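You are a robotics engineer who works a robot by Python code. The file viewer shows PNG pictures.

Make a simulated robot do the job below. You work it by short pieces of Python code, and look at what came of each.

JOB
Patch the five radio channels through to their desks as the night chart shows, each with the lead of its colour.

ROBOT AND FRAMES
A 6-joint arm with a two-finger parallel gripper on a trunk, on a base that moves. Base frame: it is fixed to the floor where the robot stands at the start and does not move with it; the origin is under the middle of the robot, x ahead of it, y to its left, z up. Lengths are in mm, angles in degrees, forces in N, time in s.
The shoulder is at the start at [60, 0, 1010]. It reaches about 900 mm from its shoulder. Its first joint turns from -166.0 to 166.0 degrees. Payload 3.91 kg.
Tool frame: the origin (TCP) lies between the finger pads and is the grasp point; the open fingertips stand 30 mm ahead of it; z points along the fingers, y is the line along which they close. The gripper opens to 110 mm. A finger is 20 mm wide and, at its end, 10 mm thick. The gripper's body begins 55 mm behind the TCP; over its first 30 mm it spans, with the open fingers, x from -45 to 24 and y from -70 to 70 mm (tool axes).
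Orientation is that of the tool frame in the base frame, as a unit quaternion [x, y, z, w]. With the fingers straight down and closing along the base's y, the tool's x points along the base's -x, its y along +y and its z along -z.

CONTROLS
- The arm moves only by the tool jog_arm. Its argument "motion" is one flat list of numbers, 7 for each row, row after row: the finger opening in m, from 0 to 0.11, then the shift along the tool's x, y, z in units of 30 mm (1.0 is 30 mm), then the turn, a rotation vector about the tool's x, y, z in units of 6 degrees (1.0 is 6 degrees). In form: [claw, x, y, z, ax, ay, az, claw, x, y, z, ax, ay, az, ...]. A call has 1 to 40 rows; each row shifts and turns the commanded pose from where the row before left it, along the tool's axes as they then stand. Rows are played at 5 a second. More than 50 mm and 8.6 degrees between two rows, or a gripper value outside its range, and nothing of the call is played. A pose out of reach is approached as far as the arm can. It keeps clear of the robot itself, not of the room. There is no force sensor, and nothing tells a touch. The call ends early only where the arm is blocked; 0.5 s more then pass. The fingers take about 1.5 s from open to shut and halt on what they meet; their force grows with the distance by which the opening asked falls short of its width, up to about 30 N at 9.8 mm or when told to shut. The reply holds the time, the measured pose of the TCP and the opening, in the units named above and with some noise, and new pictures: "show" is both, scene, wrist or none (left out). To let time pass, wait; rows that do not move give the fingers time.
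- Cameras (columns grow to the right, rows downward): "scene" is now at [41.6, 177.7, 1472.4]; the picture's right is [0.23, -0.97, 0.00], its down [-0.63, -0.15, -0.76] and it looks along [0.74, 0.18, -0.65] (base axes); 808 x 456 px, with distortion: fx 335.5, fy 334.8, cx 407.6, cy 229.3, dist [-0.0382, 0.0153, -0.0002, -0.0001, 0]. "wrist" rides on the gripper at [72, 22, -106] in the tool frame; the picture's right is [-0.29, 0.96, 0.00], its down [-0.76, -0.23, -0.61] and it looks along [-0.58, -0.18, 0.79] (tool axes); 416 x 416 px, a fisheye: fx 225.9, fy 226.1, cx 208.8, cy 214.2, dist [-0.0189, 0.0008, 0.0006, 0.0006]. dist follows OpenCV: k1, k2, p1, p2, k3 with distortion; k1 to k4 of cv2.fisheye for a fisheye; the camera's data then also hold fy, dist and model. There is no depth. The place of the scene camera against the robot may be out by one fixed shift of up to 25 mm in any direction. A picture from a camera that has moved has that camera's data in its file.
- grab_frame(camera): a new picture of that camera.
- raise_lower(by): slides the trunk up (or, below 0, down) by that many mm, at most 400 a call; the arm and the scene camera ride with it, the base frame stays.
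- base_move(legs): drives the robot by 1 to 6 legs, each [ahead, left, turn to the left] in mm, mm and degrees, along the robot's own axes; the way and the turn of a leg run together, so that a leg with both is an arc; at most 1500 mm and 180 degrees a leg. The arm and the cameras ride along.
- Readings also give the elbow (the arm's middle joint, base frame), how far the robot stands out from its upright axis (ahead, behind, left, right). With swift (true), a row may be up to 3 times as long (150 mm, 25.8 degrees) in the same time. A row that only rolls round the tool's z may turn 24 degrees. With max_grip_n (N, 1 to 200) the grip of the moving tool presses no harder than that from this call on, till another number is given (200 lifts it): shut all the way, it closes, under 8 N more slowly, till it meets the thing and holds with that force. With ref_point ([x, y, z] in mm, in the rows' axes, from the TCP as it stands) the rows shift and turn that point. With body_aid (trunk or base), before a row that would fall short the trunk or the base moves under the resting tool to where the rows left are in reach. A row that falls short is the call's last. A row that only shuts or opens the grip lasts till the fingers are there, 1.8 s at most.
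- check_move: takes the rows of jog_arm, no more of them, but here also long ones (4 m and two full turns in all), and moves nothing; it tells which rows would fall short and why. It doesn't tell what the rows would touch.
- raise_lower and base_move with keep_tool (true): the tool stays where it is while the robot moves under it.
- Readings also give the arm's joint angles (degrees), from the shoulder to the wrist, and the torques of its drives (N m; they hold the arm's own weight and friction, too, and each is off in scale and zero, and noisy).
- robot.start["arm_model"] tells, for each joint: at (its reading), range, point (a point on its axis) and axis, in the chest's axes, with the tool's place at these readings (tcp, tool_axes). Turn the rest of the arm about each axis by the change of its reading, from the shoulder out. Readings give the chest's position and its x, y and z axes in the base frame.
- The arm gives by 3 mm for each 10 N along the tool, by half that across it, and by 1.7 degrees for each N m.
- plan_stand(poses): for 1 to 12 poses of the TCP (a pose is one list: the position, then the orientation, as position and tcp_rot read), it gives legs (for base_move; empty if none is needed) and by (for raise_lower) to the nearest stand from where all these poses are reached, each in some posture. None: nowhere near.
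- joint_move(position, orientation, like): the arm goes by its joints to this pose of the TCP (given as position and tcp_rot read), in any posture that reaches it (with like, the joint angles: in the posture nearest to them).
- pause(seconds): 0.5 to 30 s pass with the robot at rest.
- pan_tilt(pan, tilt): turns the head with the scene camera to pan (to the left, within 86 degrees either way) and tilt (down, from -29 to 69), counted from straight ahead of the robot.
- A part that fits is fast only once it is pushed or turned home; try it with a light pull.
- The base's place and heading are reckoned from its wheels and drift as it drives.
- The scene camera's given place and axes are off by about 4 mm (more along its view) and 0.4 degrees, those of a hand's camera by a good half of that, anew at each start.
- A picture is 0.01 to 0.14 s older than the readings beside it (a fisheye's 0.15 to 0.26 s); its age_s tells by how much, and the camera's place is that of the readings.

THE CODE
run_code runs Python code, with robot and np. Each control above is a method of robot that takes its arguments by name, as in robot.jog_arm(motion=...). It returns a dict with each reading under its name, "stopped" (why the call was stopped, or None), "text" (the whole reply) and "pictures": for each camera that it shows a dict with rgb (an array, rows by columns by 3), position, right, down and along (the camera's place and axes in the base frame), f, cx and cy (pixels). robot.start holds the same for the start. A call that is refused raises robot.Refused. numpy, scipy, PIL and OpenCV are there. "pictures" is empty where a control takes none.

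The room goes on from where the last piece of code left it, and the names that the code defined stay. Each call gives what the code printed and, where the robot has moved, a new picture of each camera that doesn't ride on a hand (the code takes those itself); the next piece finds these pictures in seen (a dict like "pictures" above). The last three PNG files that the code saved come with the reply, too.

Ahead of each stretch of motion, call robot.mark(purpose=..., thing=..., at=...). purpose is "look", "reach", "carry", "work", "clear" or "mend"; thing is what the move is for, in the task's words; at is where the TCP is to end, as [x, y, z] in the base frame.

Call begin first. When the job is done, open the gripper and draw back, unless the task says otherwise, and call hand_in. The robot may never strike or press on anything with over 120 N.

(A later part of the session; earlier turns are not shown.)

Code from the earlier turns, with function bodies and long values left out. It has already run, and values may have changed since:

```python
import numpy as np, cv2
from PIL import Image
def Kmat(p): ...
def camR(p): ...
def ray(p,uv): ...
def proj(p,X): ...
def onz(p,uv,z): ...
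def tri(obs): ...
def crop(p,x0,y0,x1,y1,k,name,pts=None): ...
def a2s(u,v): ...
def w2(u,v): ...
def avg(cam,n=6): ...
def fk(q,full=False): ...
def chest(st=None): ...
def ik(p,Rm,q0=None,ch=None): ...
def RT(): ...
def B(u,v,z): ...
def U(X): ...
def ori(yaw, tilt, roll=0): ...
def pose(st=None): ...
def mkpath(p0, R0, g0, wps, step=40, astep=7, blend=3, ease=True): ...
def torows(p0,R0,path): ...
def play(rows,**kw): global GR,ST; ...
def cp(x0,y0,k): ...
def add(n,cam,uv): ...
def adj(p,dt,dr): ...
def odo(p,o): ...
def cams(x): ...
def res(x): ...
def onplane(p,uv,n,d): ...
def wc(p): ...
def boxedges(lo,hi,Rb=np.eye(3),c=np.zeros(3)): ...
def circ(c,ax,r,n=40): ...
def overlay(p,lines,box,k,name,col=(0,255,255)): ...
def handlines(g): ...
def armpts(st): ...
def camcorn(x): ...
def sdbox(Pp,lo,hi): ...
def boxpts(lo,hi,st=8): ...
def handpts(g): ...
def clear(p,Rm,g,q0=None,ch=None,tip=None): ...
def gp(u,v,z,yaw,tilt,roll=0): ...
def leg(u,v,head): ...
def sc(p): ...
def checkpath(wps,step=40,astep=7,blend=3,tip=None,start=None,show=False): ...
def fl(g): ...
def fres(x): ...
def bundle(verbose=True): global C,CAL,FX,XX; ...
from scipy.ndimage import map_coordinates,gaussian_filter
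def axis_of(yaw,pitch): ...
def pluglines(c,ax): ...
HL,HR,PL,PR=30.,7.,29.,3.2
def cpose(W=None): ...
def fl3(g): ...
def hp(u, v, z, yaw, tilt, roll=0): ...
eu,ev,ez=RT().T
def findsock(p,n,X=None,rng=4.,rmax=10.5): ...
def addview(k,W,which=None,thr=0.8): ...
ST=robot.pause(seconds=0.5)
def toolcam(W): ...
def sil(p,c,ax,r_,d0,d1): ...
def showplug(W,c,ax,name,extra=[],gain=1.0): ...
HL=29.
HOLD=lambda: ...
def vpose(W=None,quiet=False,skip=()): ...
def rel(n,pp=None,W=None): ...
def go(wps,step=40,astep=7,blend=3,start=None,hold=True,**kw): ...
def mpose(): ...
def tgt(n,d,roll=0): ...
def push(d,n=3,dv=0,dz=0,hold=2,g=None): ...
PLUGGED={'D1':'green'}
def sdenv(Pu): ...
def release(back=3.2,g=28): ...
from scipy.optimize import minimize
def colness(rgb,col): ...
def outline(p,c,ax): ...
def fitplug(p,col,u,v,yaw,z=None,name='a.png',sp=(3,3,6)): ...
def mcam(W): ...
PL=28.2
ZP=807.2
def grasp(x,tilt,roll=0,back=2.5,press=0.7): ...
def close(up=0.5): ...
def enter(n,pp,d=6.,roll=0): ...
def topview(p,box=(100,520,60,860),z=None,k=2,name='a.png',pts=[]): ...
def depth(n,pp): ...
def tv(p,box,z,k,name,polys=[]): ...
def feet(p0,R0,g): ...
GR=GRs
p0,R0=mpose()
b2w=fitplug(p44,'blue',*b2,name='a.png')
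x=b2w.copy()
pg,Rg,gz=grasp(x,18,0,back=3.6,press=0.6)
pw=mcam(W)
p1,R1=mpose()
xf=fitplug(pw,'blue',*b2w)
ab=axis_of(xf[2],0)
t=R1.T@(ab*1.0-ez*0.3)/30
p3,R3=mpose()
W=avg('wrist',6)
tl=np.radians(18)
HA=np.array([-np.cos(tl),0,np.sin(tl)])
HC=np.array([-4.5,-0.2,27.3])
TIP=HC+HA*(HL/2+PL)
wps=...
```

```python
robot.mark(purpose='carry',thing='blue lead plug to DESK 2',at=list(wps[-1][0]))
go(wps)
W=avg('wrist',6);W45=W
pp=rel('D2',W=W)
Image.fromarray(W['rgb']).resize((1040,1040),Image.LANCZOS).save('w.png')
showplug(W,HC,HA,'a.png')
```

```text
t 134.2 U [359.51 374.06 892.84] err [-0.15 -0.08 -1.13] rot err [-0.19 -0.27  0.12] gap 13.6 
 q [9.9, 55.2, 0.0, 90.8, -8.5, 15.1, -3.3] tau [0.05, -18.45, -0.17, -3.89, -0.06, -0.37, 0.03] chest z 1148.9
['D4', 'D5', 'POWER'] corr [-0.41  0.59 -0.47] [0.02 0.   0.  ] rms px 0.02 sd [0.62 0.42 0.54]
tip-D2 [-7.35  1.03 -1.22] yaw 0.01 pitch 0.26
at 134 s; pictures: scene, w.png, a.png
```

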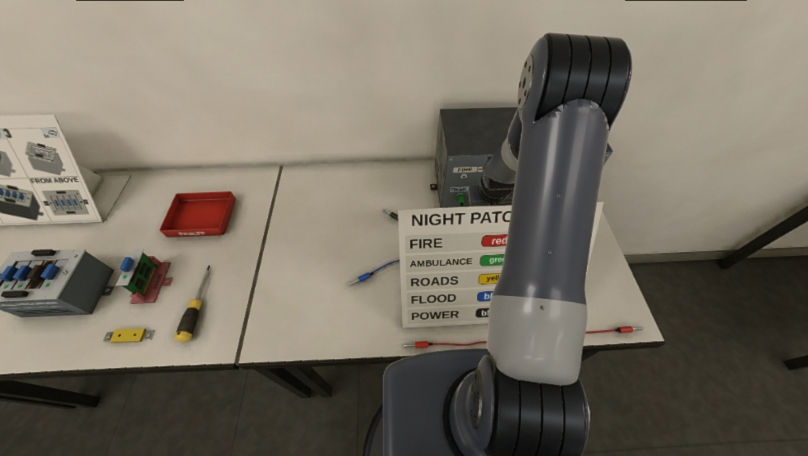

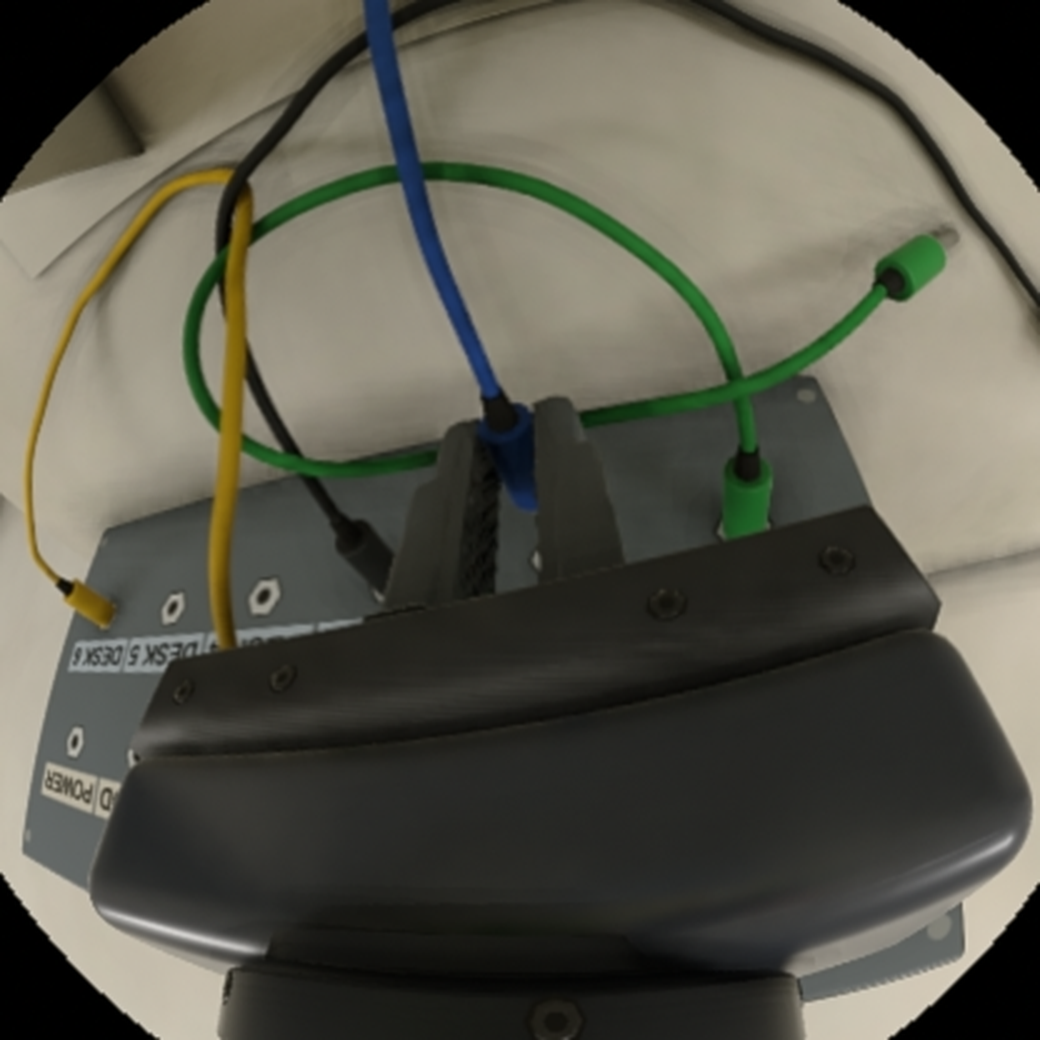

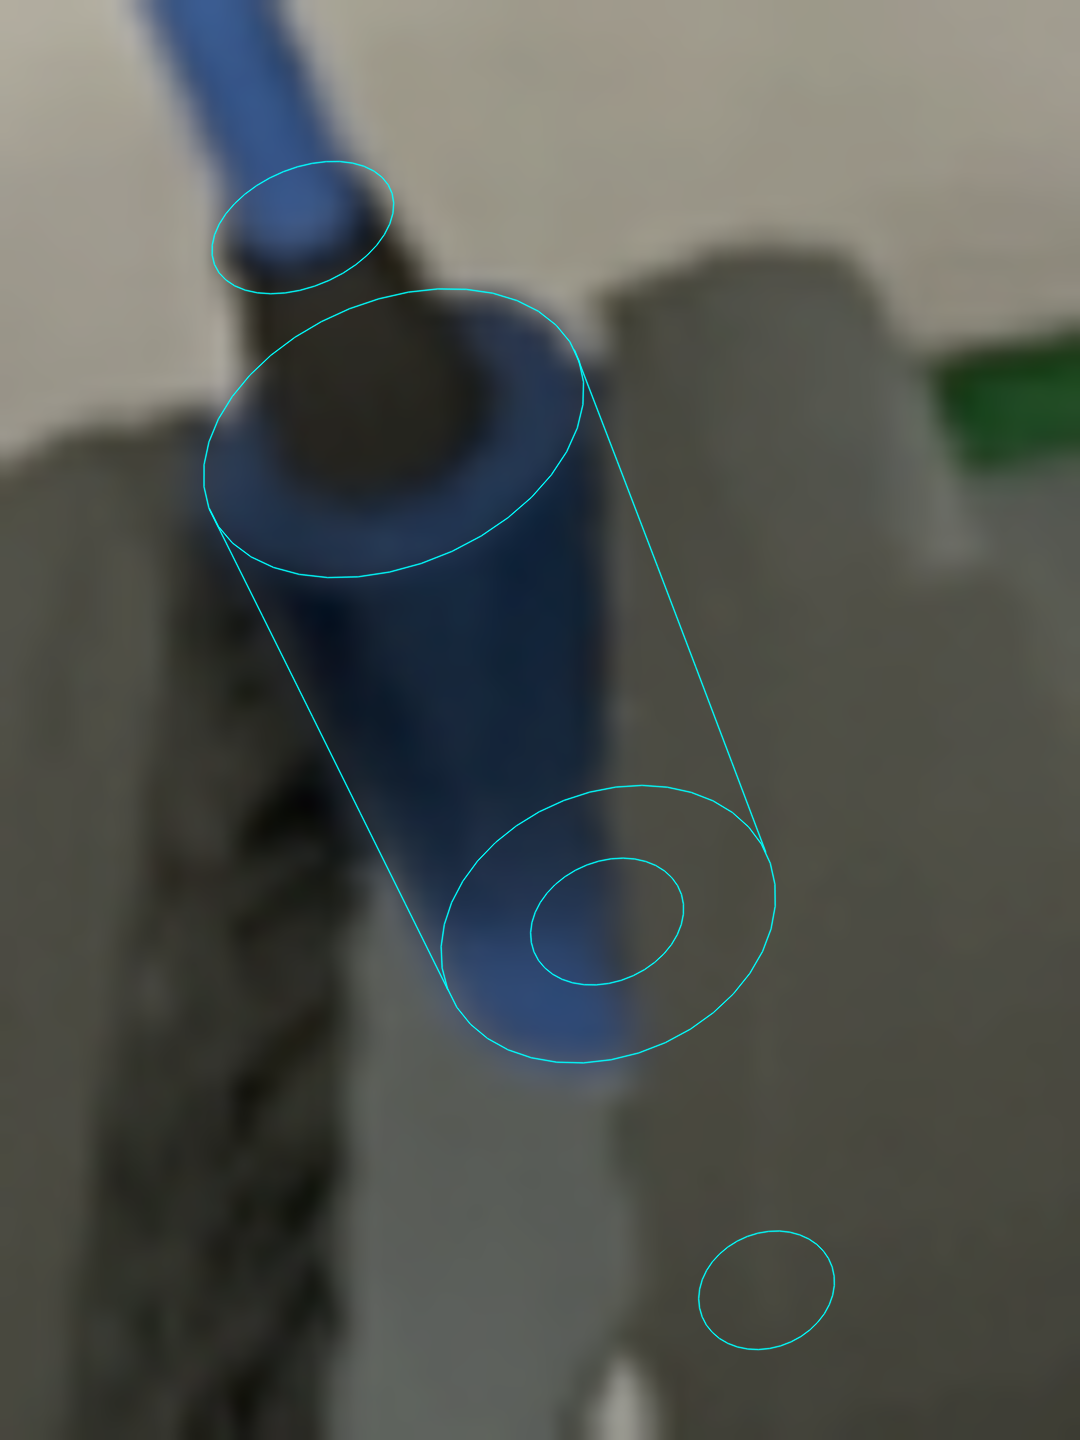

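```python
robot.mark(purpose='work',thing='blue plug into DESK 2',at=list(tgt('D2',28,-6)[0]))
W,pp=enter('D2',pp,roll=-6)
Image.fromarray(W['rgb']).resize((1040,1040),Image.LANCZOS).save('w.png')
showplug(W,HC,HA,'a.png')
```

```text
t 136.2 U [371.64 373.75 893.76] err [-1.02 -0.84 -0.22] rot err [0.31 0.1  0.11] gap 13.6 
 q [9.3, 56.1, 0.0, 87.9, -10.3, 17.5, -1.1] tau [-1.72, -18.94, 0.26, -4.07, 0.03, -0.62, -0.09] chest z 1148.9
['D4', 'D5', 'FLOOD', 'POWER'] corr [0.89 1.12 0.76] [-0.02  0.01 -0.06] rms px 0.03 sd [0.5  0.41 0.49]
tip-D2 [5.63 0.49 0.39] yaw -0.22 pitch -0.07
at 136 s; pictures: scene, w.png, a.png
```

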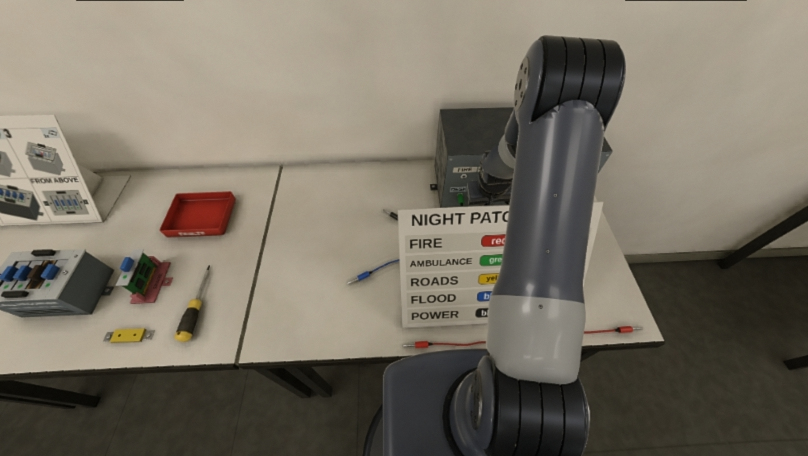

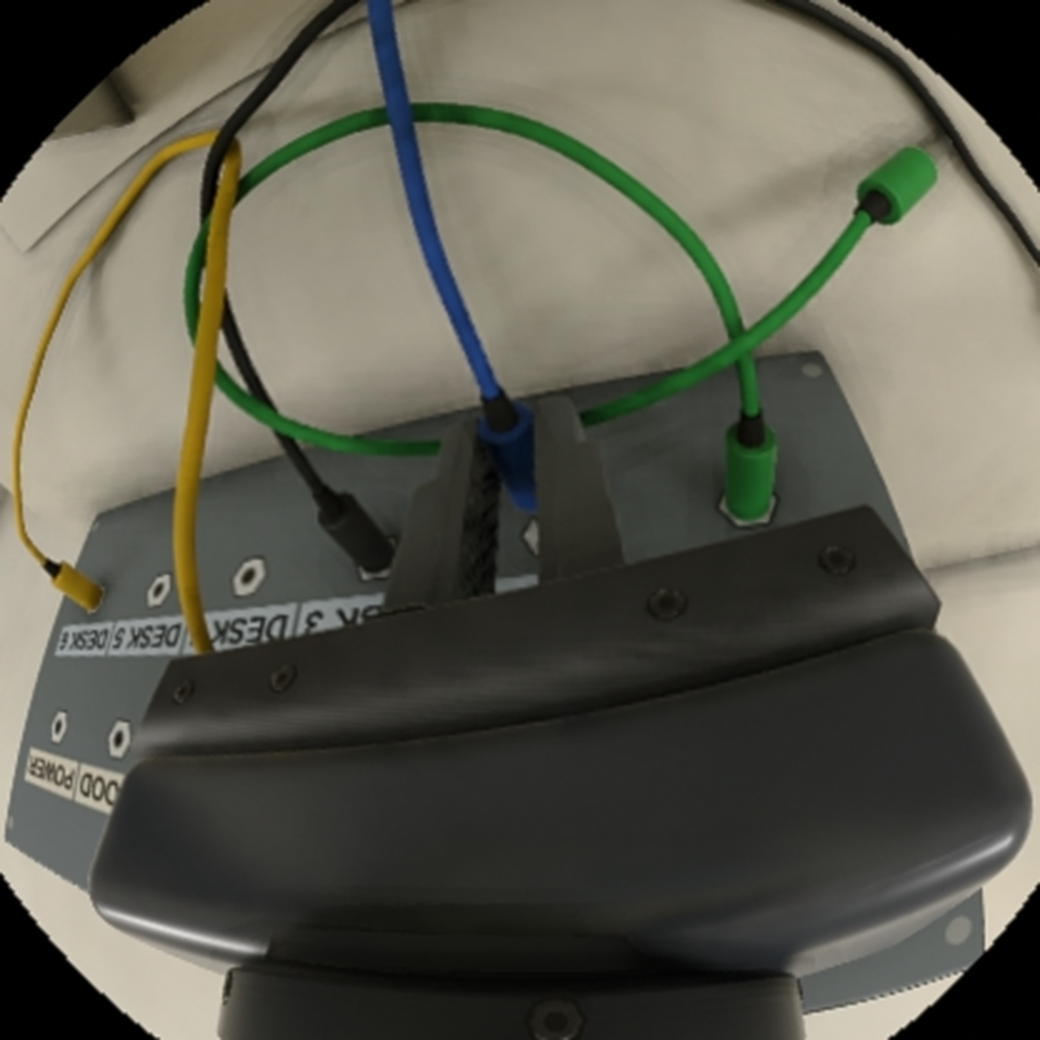

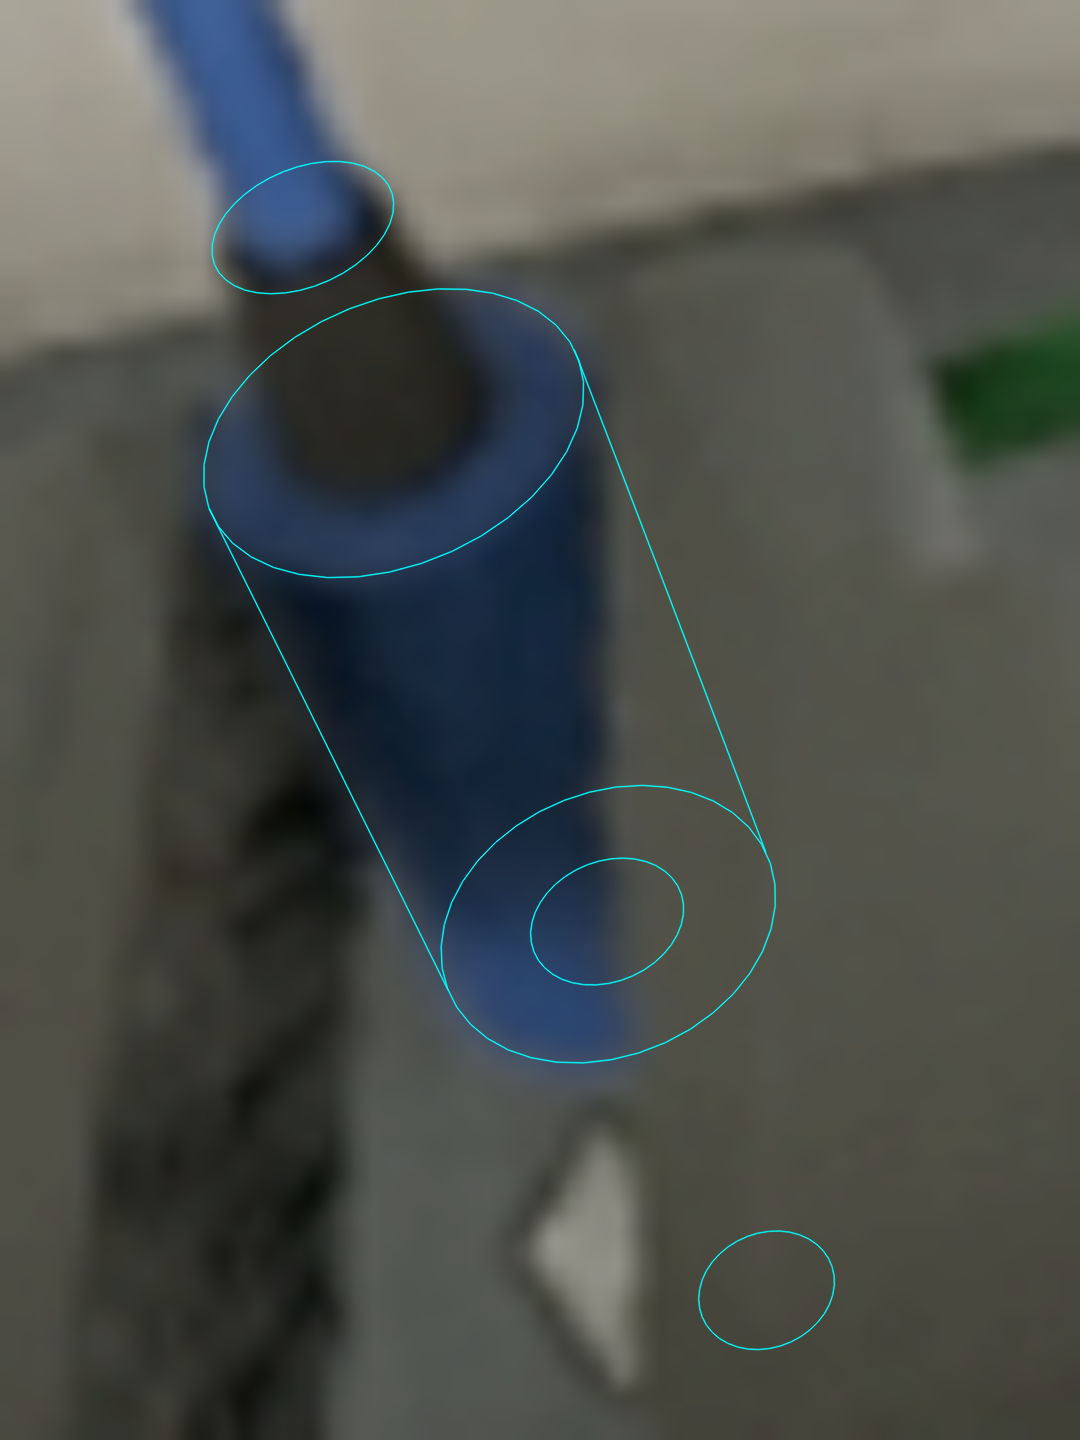

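```python
d=depth('D2',pp)
push(31.5,n=7,dz=-0.5*d[2],dv=0.5*(0.4-d[1]))
W=avg('wrist',4);pp=rel('D2',W=W);d1=depth('D2',pp)
showplug(W,HC,HA,'a.png')
if d1[0]>26.5:
    push(-12.8,n=3)
    W=avg('wrist',6);pp=rel('D2',W=W)
W46=W;pp46=pp
Image.fromarray(W['rgb']).resize((1040,1040),Image.LANCZOS).save('w.png')
```

```text
t 138.1 gap 13.6 tau [-3.11, -22.66, -0.25, -11.87, 0.22, -4.0, -0.03]
['D4', 'FLOOD', 'POWER'] corr [0.52 1.51 1.2 ] [-0.03 -0.   -0.03] rms px 0.03 sd [0.48 0.39 0.49]
tip-D2 [27.66  0.51 -0.27] yaw -0.16 pitch -0.96
t 139.2 gap 13.6 tau [-1.27, -18.7, 0.01, -1.13, 0.26, 0.7, -0.12]
['D4', 'FLOOD', 'POWER'] corr [-0.58  1.71  1.3 ] [-0.02 -0.01 -0.04] rms px 0.03 sd [0.51 0.39 0.49]
tip-D2 [27.58  0.44 -0.01] yaw -0.18 pitch 0.18
at 139 s; pictures: scene, a.png, w.png
```

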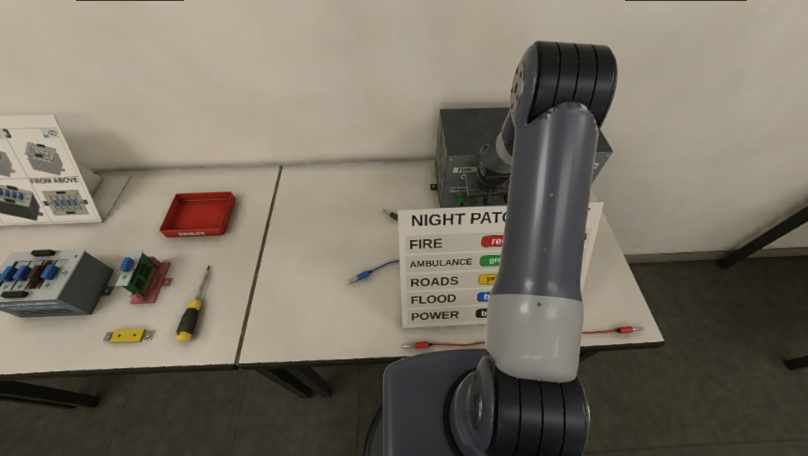

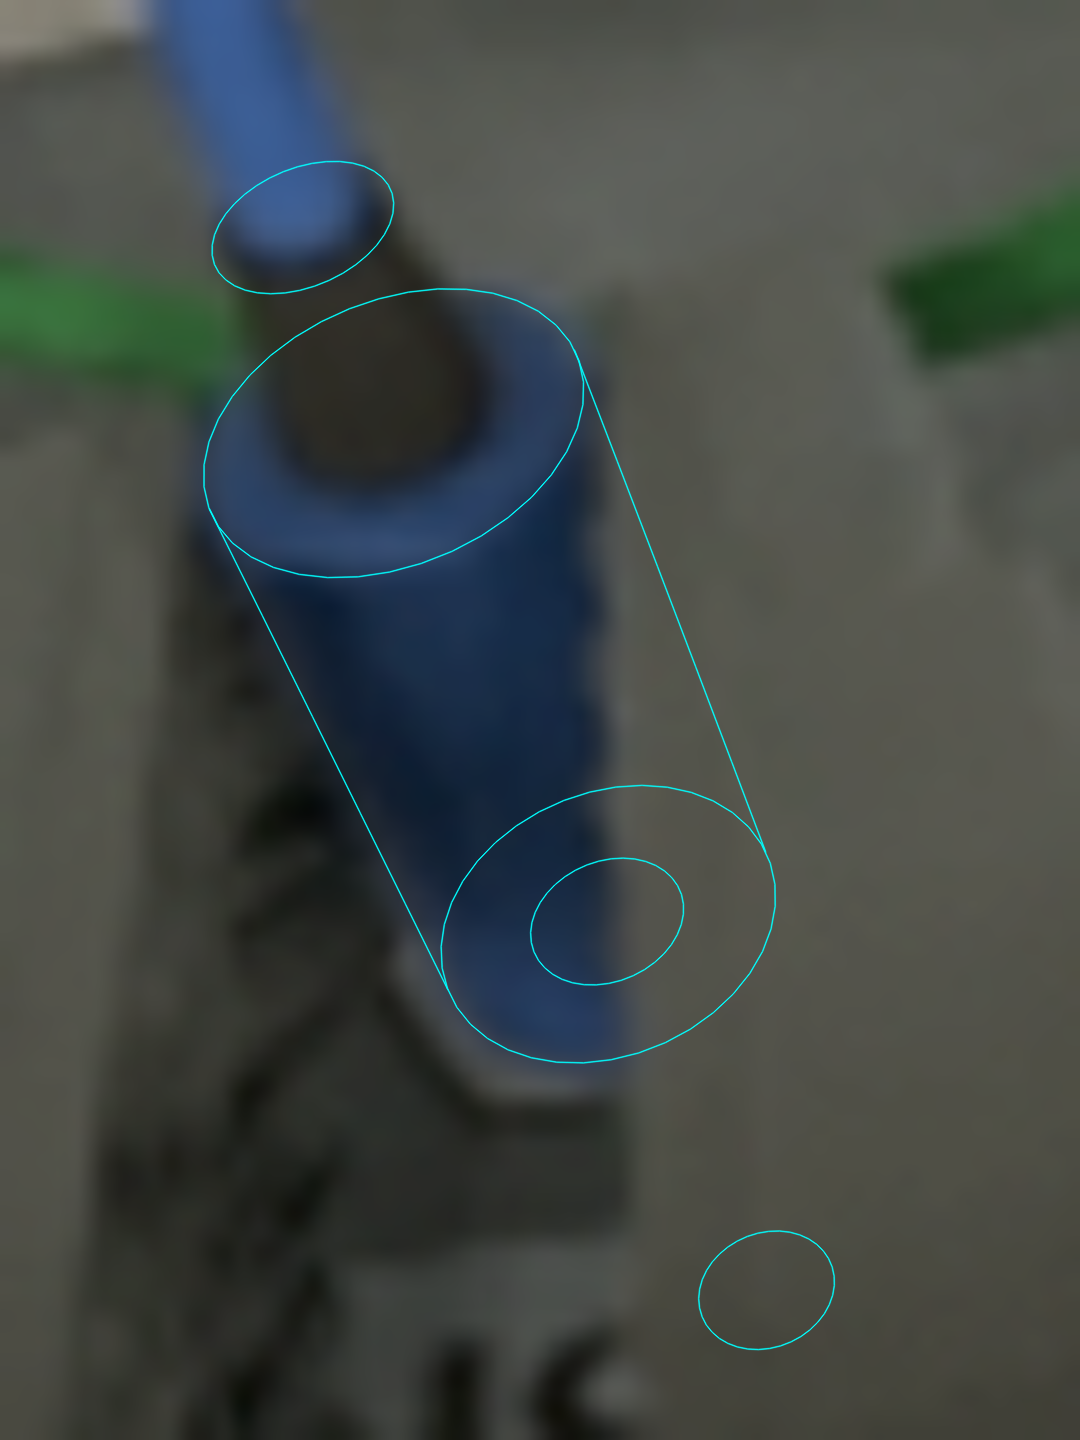

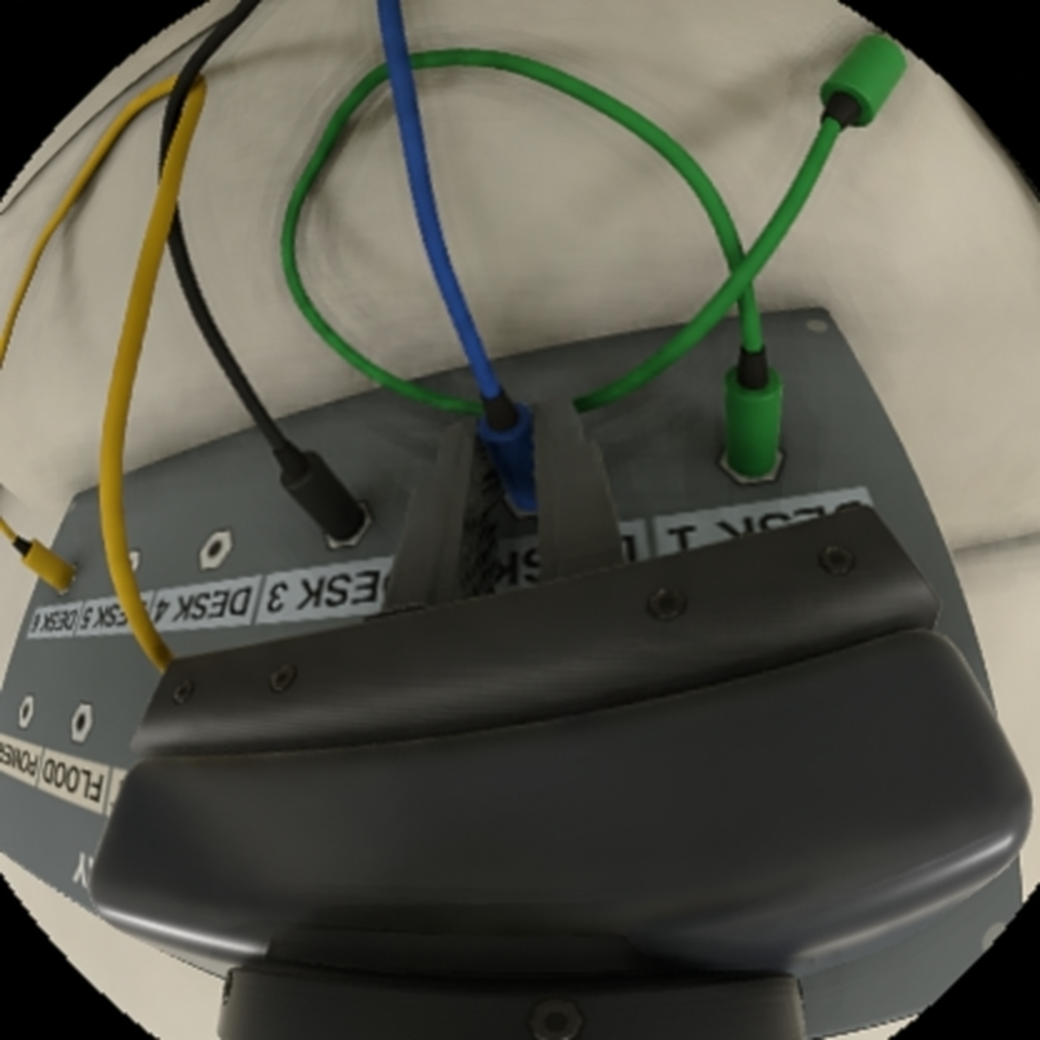

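```python
PLUGGED['D2']='blue'
p0,R0=pp46
wps=[(p0-R0[:,2]*26,R0,28,13),(*gp(368,410,915,8,13,-2),28,20)]
GRs=GR;GR=28;checkpath(wps,start=(p0,R0));GR=GRs
robot.mark(purpose='clear',thing='blue plug in DESK 2',at=list(wps[-1][0]))
release(back=2.5)
go(wps,blend=2)
W47=avg('wrist',8);p47=mcam(W47)
Image.fromarray(W47['rgb']).resize((1248,1248),Image.LANCZOS).save('w.png')
```

```text
rows 8 clear [((4.6, 0), 'body/bay'), ((6.6, 0), 'fing/D2'), ((10.5, 0), 'fing/bay'), ((15.1, 0), 'body/ROADS'), ((20.0, 7), 'cam/chart')]
qmin [  7.  49.   0.  84. -10.  20. -18.] qmax [ 9. 58.  0. 88.  3. 29. -2.] dq [0. 2. 0. 1. 4. 2. 5.]
t 142.3 U [362.75 410.5  939.28] err [ 0.67  0.44 -1.04] rot err [ 0.21 -0.   -0.39] gap 28.4 
 q [7.2, 49.8, 0.0, 87.8, 2.8, 29.3, -18.0] tau [0.33, -18.07, -0.19, -4.69, 0.15, -0.19, -0.03] chest z 1149.5
at 142 s; pictures: scene, w.png
```

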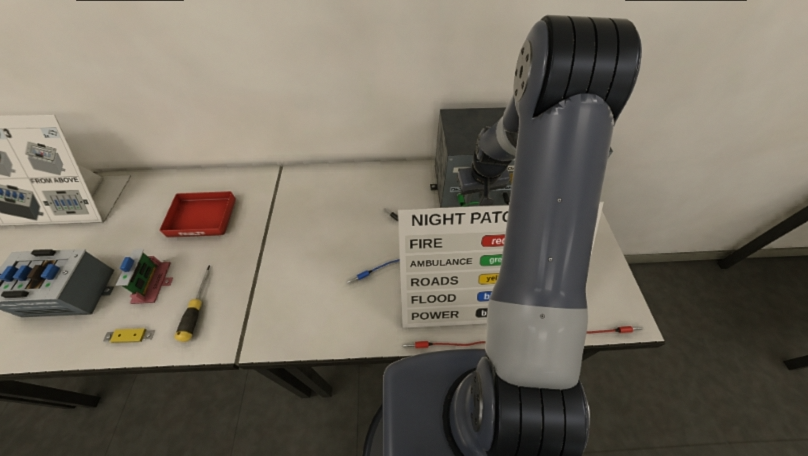

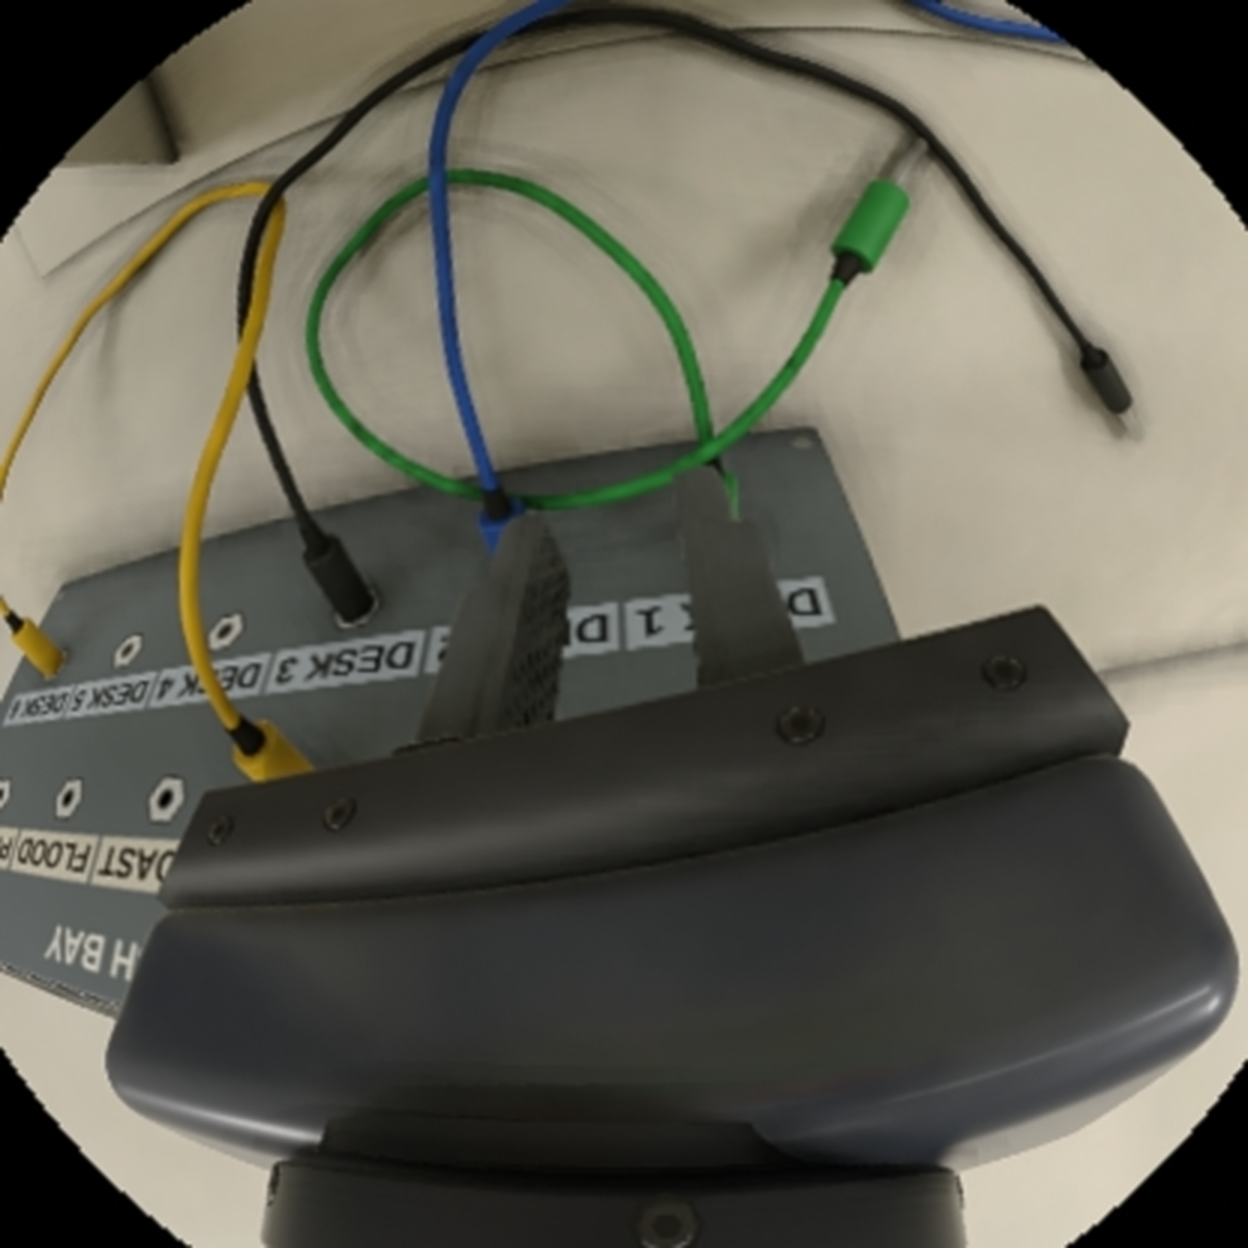

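```python
print(HL,PL,HR)
pp47=vpose(W47);tc=toolcam(W47)
def camat(W,pp):
    tc=toolcam(W);q=dict(W);q['position']=pp[0]+pp[1]@tc['position'];q['right'],q['down'],q['along']=(pp[1]@camR(tc)).T;return q
p47=camat(W47,pp47)
crop(W47,(260,30,330,110),14,'a.png') if False else None
Image.fromarray(W47['rgb'][30:110,260:330]).resize((980,1120),Image.BICUBIC).save('a.png')
```

```text
29.0 28.2 7.0
['D4', 'COAST'] corr [-1.83 -0.74  0.48] [-0.01 -0.01  0.03] rms px 0.07 sd [0.86 0.53 0.51]
at 142 s; pictures: a.png
```

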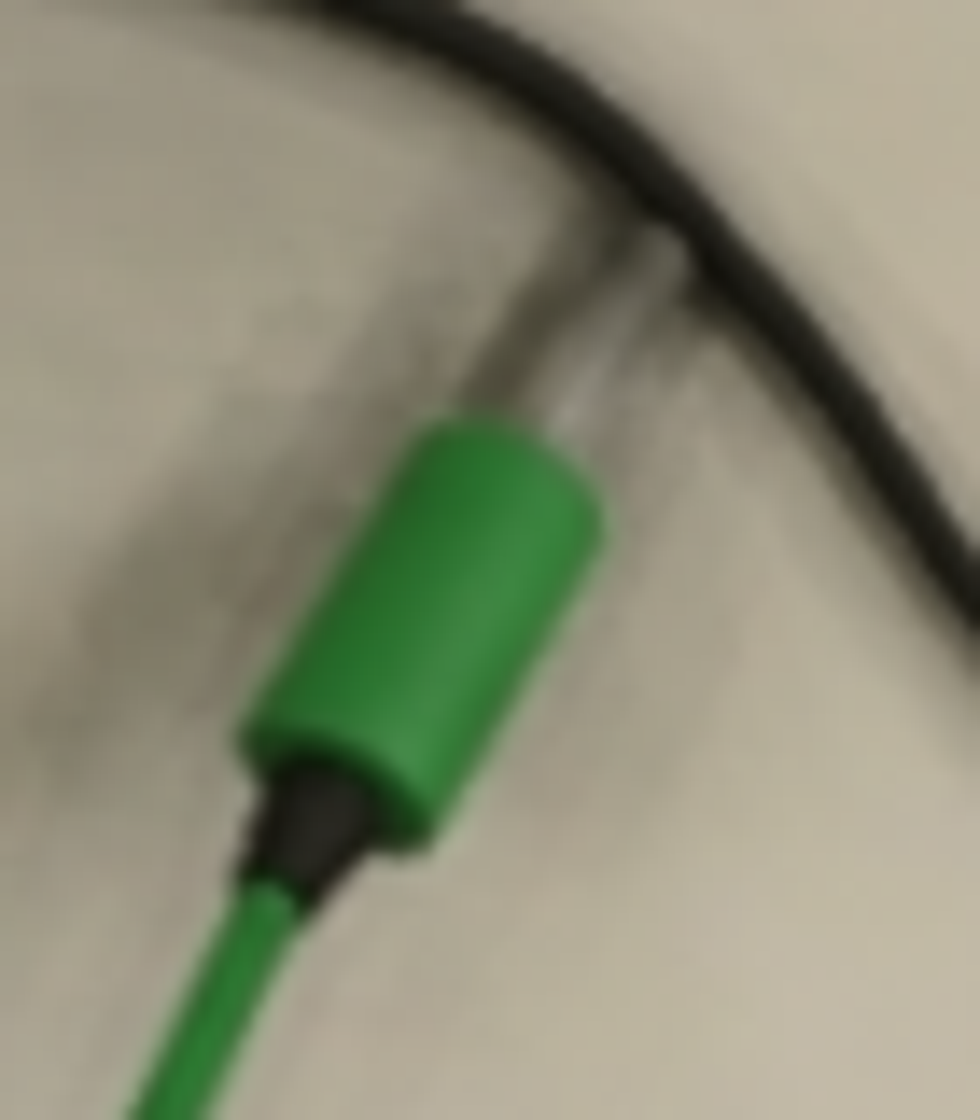

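```python
def fitpitched(p,col,x0,name='a.png',zt=803.4):
    cn=gaussian_filter(colness(p['rgb'],col),0.5)
    def geo(x):
        ax=axis_of(x[2],x[3]);return B(x[0],x[1],zt)-ax*(HL/2+PL-3.2),ax
    def cost(x,e):
        q,n,w=outline(p,*geo(x));a=q-n*e;b=q+n*e
        return -((map_coordinates(cn,a.T[::-1],order=1)-map_coordinates(cn,b.T[::-1],order=1))*w).mean()
    x=np.array(x0,float)
    for e in(3,1.5,1.0):
        r_=minimize(cost,x,args=(e,),method='Nelder-Mead',options=dict(initial_simplex=np.r_[[x],x+np.diag((3,3,6,6))*e/3],xatol=.02,fatol=1e-5));x=r_.x
    c,ax=geo(x);m=proj(p,c+ax*10).astype(int);h=45
    bx=(max(m[0]-h,0),max(m[1]-h,0),min(m[0]+h,416),min(m[1]+h,416))
    if name: overlay(p,pluglines(c,ax)+sil(p,c,ax,HR,-HL/2,HL/2),bx,12,name)
    print(col,'tip/yaw/pitch',x,'centre',U(c),'cost',r_.fun);return c,x
t0=U(onz(p47,np.array([260+640/14,30+255/14]),803.4));print(t0)
for pt in(-15,-25,-35): gc,gx=fitpitched(p47,'green',(t0[0],t0[1],130,pt))
topview(p47,(220,480,250,700),ZP,3,'b.png')
```

```text
[303.74 519.47 803.4 ]
green tip/yaw/pitch [300.81 521.34 141.88 -18.75] centre [330.24 498.25 816.1 ] cost -0.15717996306800466
green tip/yaw/pitch [300.26 521.55 143.23 -16.35] centre [330.62 498.86 814.52] cost -0.15744934589088225
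green tip/yaw/pitch [300.26 521.55 143.22 -16.37] centre [330.62 498.86 814.53] cost -0.15744924952757977
at 142 s; pictures: a.png, b.png
```

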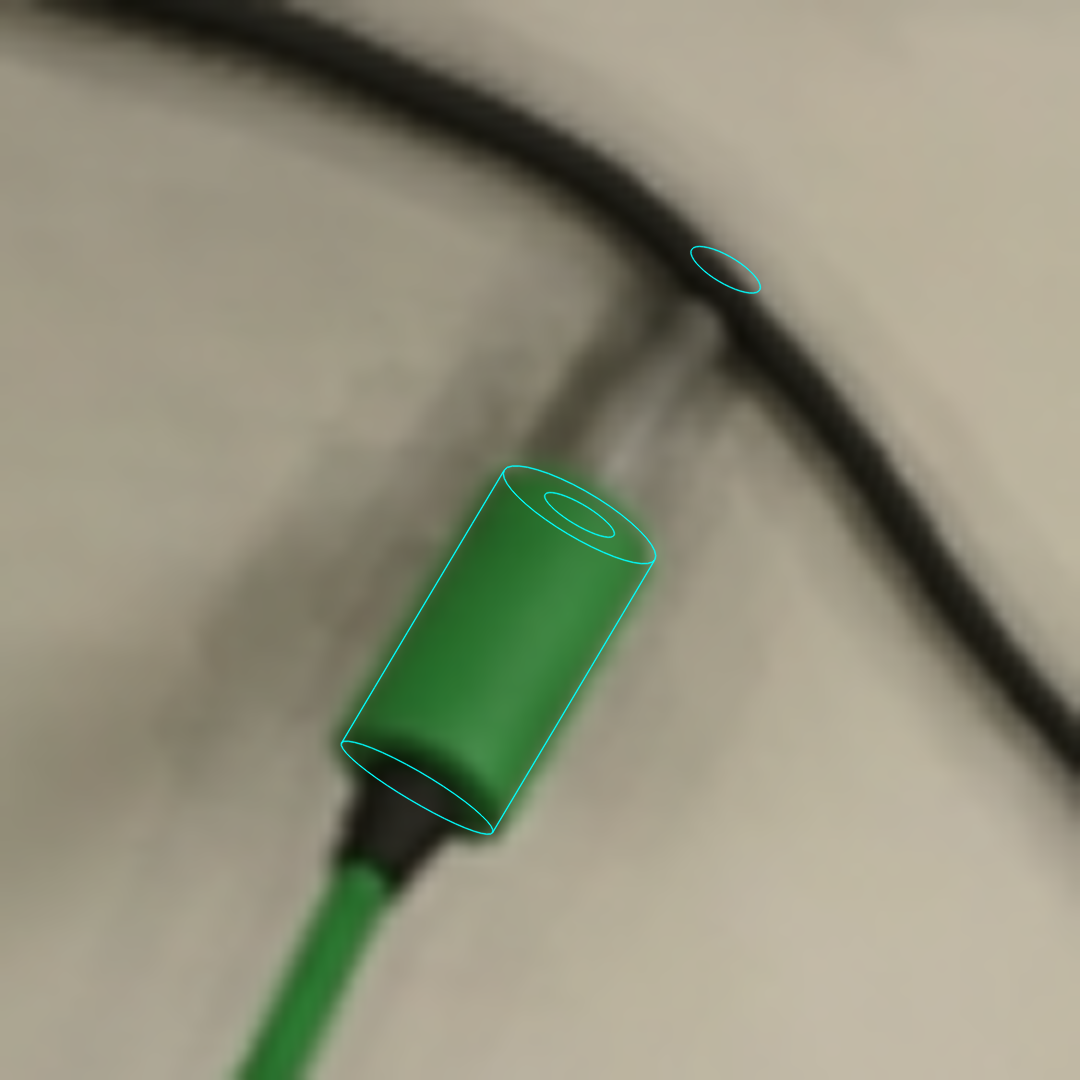

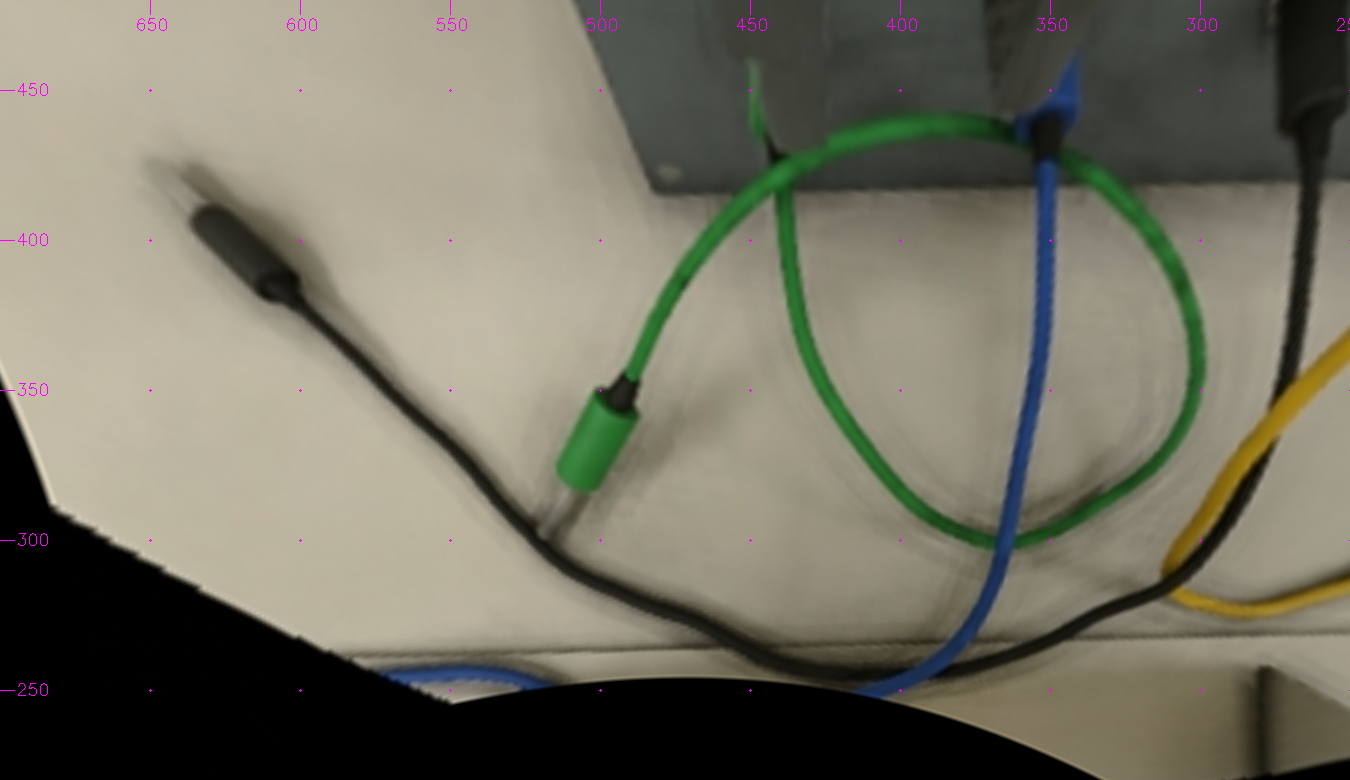

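```python
def fit2(p,col,x0,tip_px,boot_px,name='a.png',zt=803.4,k=0.004):
    cn=gaussian_filter(colness(p['rgb'],col),0.5)
    def geo(x):
        ax=axis_of(x[2],x[3]);return B(x[0],x[1],zt)-ax*(HL/2+PL-3.0),ax
    def cost(x,e):
        c,ax=geo(x);q,n,w=outline(p,c,ax);a=q-n*e;b=q+n*e
        r1=proj(p,c+ax*(HL/2+PL))-tip_px;r2=proj(p,c-ax*(HL/2+10))-boot_px
        return -((map_coordinates(cn,a.T[::-1],order=1)-map_coordinates(cn,b.T[::-1],order=1))*w).mean()+k*(r1@r1+r2@r2)
    x=np.array(x0,float)
    for e in(3,1.5,1.0):
        r_=minimize(cost,x,args=(e,),method='Nelder-Mead',options=dict(initial_simplex=np.r_[[x],x+np.diag((3,3,6,6))*e/3],xatol=.02,fatol=1e-6));x=r_.x
    c,ax=geo(x);m=proj(p,c+ax*10).astype(int);h=45
    bx=(max(m[0]-h,0),max(m[1]-h,0),min(m[0]+h,416),min(m[1]+h,416))
    if name: overlay(p,pluglines(c,ax)+sil(p,c,ax,HR,-HL/2,HL/2)+[circ(c-ax*(HL/2+10),ax,3.2)],bx,12,name)
    print(col,'tip/yaw/pitch',x,'centre',U(c),'cost',r_.fun);return c,x
px=lambda a,b:np.array([260+a/14-0.5,30+b/14-0.5])
for pt in(-15,-40): gc,gx=fit2(p47,'green',(303,519,140,pt),px(655,235),px(275,890))
for yw in(135,143):
  for tl_ in(-25,-15,-8,0):
    Rm=ori(yw,tl_,0);p_=gc-Rm@[0,0,21]
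    q,e,o=clear(p_,Rm,26,ST['joint angles']);print(yw,tl_,q.round(0),round(e,2),o[:4])
print([j['range'] for j in robot.start['arm_model']['joints']] if 'joints' in robot.start['arm_model'] else robot.start['arm_model'])
```

```text
green tip/yaw/pitch [303.77 519.21 135.13 -31.58] centre [327.74 495.34 824.19] cost -0.1507968148970577
green tip/yaw/pitch [303.78 519.21 135.11 -31.58] centre [327.74 495.35 824.19] cost -0.1507974360276453
135 -25 [-13.  62.   0.  94. -65.  23. -61.] 0.0 [(-21.2, 'fore/chart'), (1.6, 'body/gus'), (13.0, 'neck/chart'), (17.6, 'fore/gus')]
135 -15 [ -9.  61.   0.  91. -33.  23. -96.] 0.0 [(4.4, 'fore/chart'), (19.2, 'body/gus'), (25.2, 'fore/gus'), (28.1, 'neck/chart')]
135 -8 [  -6.   61.    0.   88.  -14.   27. -117.] 0.0 [(21.0, 'fore/chart'), (31.6, 'body/gus'), (34.3, 'fore/gus'), (43.0, 'neck/chart')]
135 0 [  -3.   62.    0.   83.   -0.   34. -132.] 0.0 [(37.8, 'fore/chart'), (41.5, 'cam/bay'), (43.3, 'body/gus'), (46.4, 'fore/gus')]
143 -25 [-12.  61.   0.  96. -75.  19. -60.] 0.0 [(-29.0, 'fore/chart'), (5.8, 'neck/chart'), (6.5, 'body/gus'), (11.1, 'fore/gus')]
143 -15 [  -8.   61.    0.   92.  -33.   20. -104.] 0.0 [(0.1, 'fore/chart'), (23.6, 'neck/chart'), (24.6, 'fore/gus'), (26.1, 'body/gus')]
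143 -8 [  -6.   61.    0.   88.  -13.   25. -126.] 0.0 [(18.8, 'fore/chart'), (34.4, 'fore/gus'), (37.7, 'body/gus'), (40.4, 'neck/chart')]
143 0 [  -3.   62.    0.   83.   -0.   34. -140.] 0.0 [(30.1, 'cam/bay'), (37.8, 'fore/chart'), (46.4, 'fore/gus'), (49.6, 'body/gus')]
{'at': [1.66, -5.55, 0.0, 78.74, 0.0, 106.82, -1.66], 'range': [[-164.0, 164.0], [-84.0, 118.0], [0.0, 0.0], [2.0, 152.0], [-164.0, 164.0], [-115.0, 115.0], [-172.0, 172.0]], 'point': [[60.0, -0.4, -165.5], [60.0, -0.5, 0.2], [49.4, -0.2, 108.8], [-5.0, 1.3, 359.6], [106.5, -2.0, 361.9], [325.1, -8.3, 428.0], [325.1, -8.3, 358.0]], 'axis': [[0.0, 0.0004, -1.0], [0.029, 0.9996, 0.0004], [0.0, 0.0, 0.0], [0.029, 0.9996, 0.0004], [0.9569, -0.0279, 0.2892], [0.029, 0.9996, 0.0004], [-0.0001, 0.0004, -1.0]], 'slides': [False, False, False, False, False, False, False], 'tcp': [325.1, -8.2, 223.0], 'tool_axes': [[-1.0, 0.0, 0.0001], [0.0, 1.0, 0.0004], [-0.0001, 0.0004, -1.0]]}
at 142 s; pictures: a.png
```

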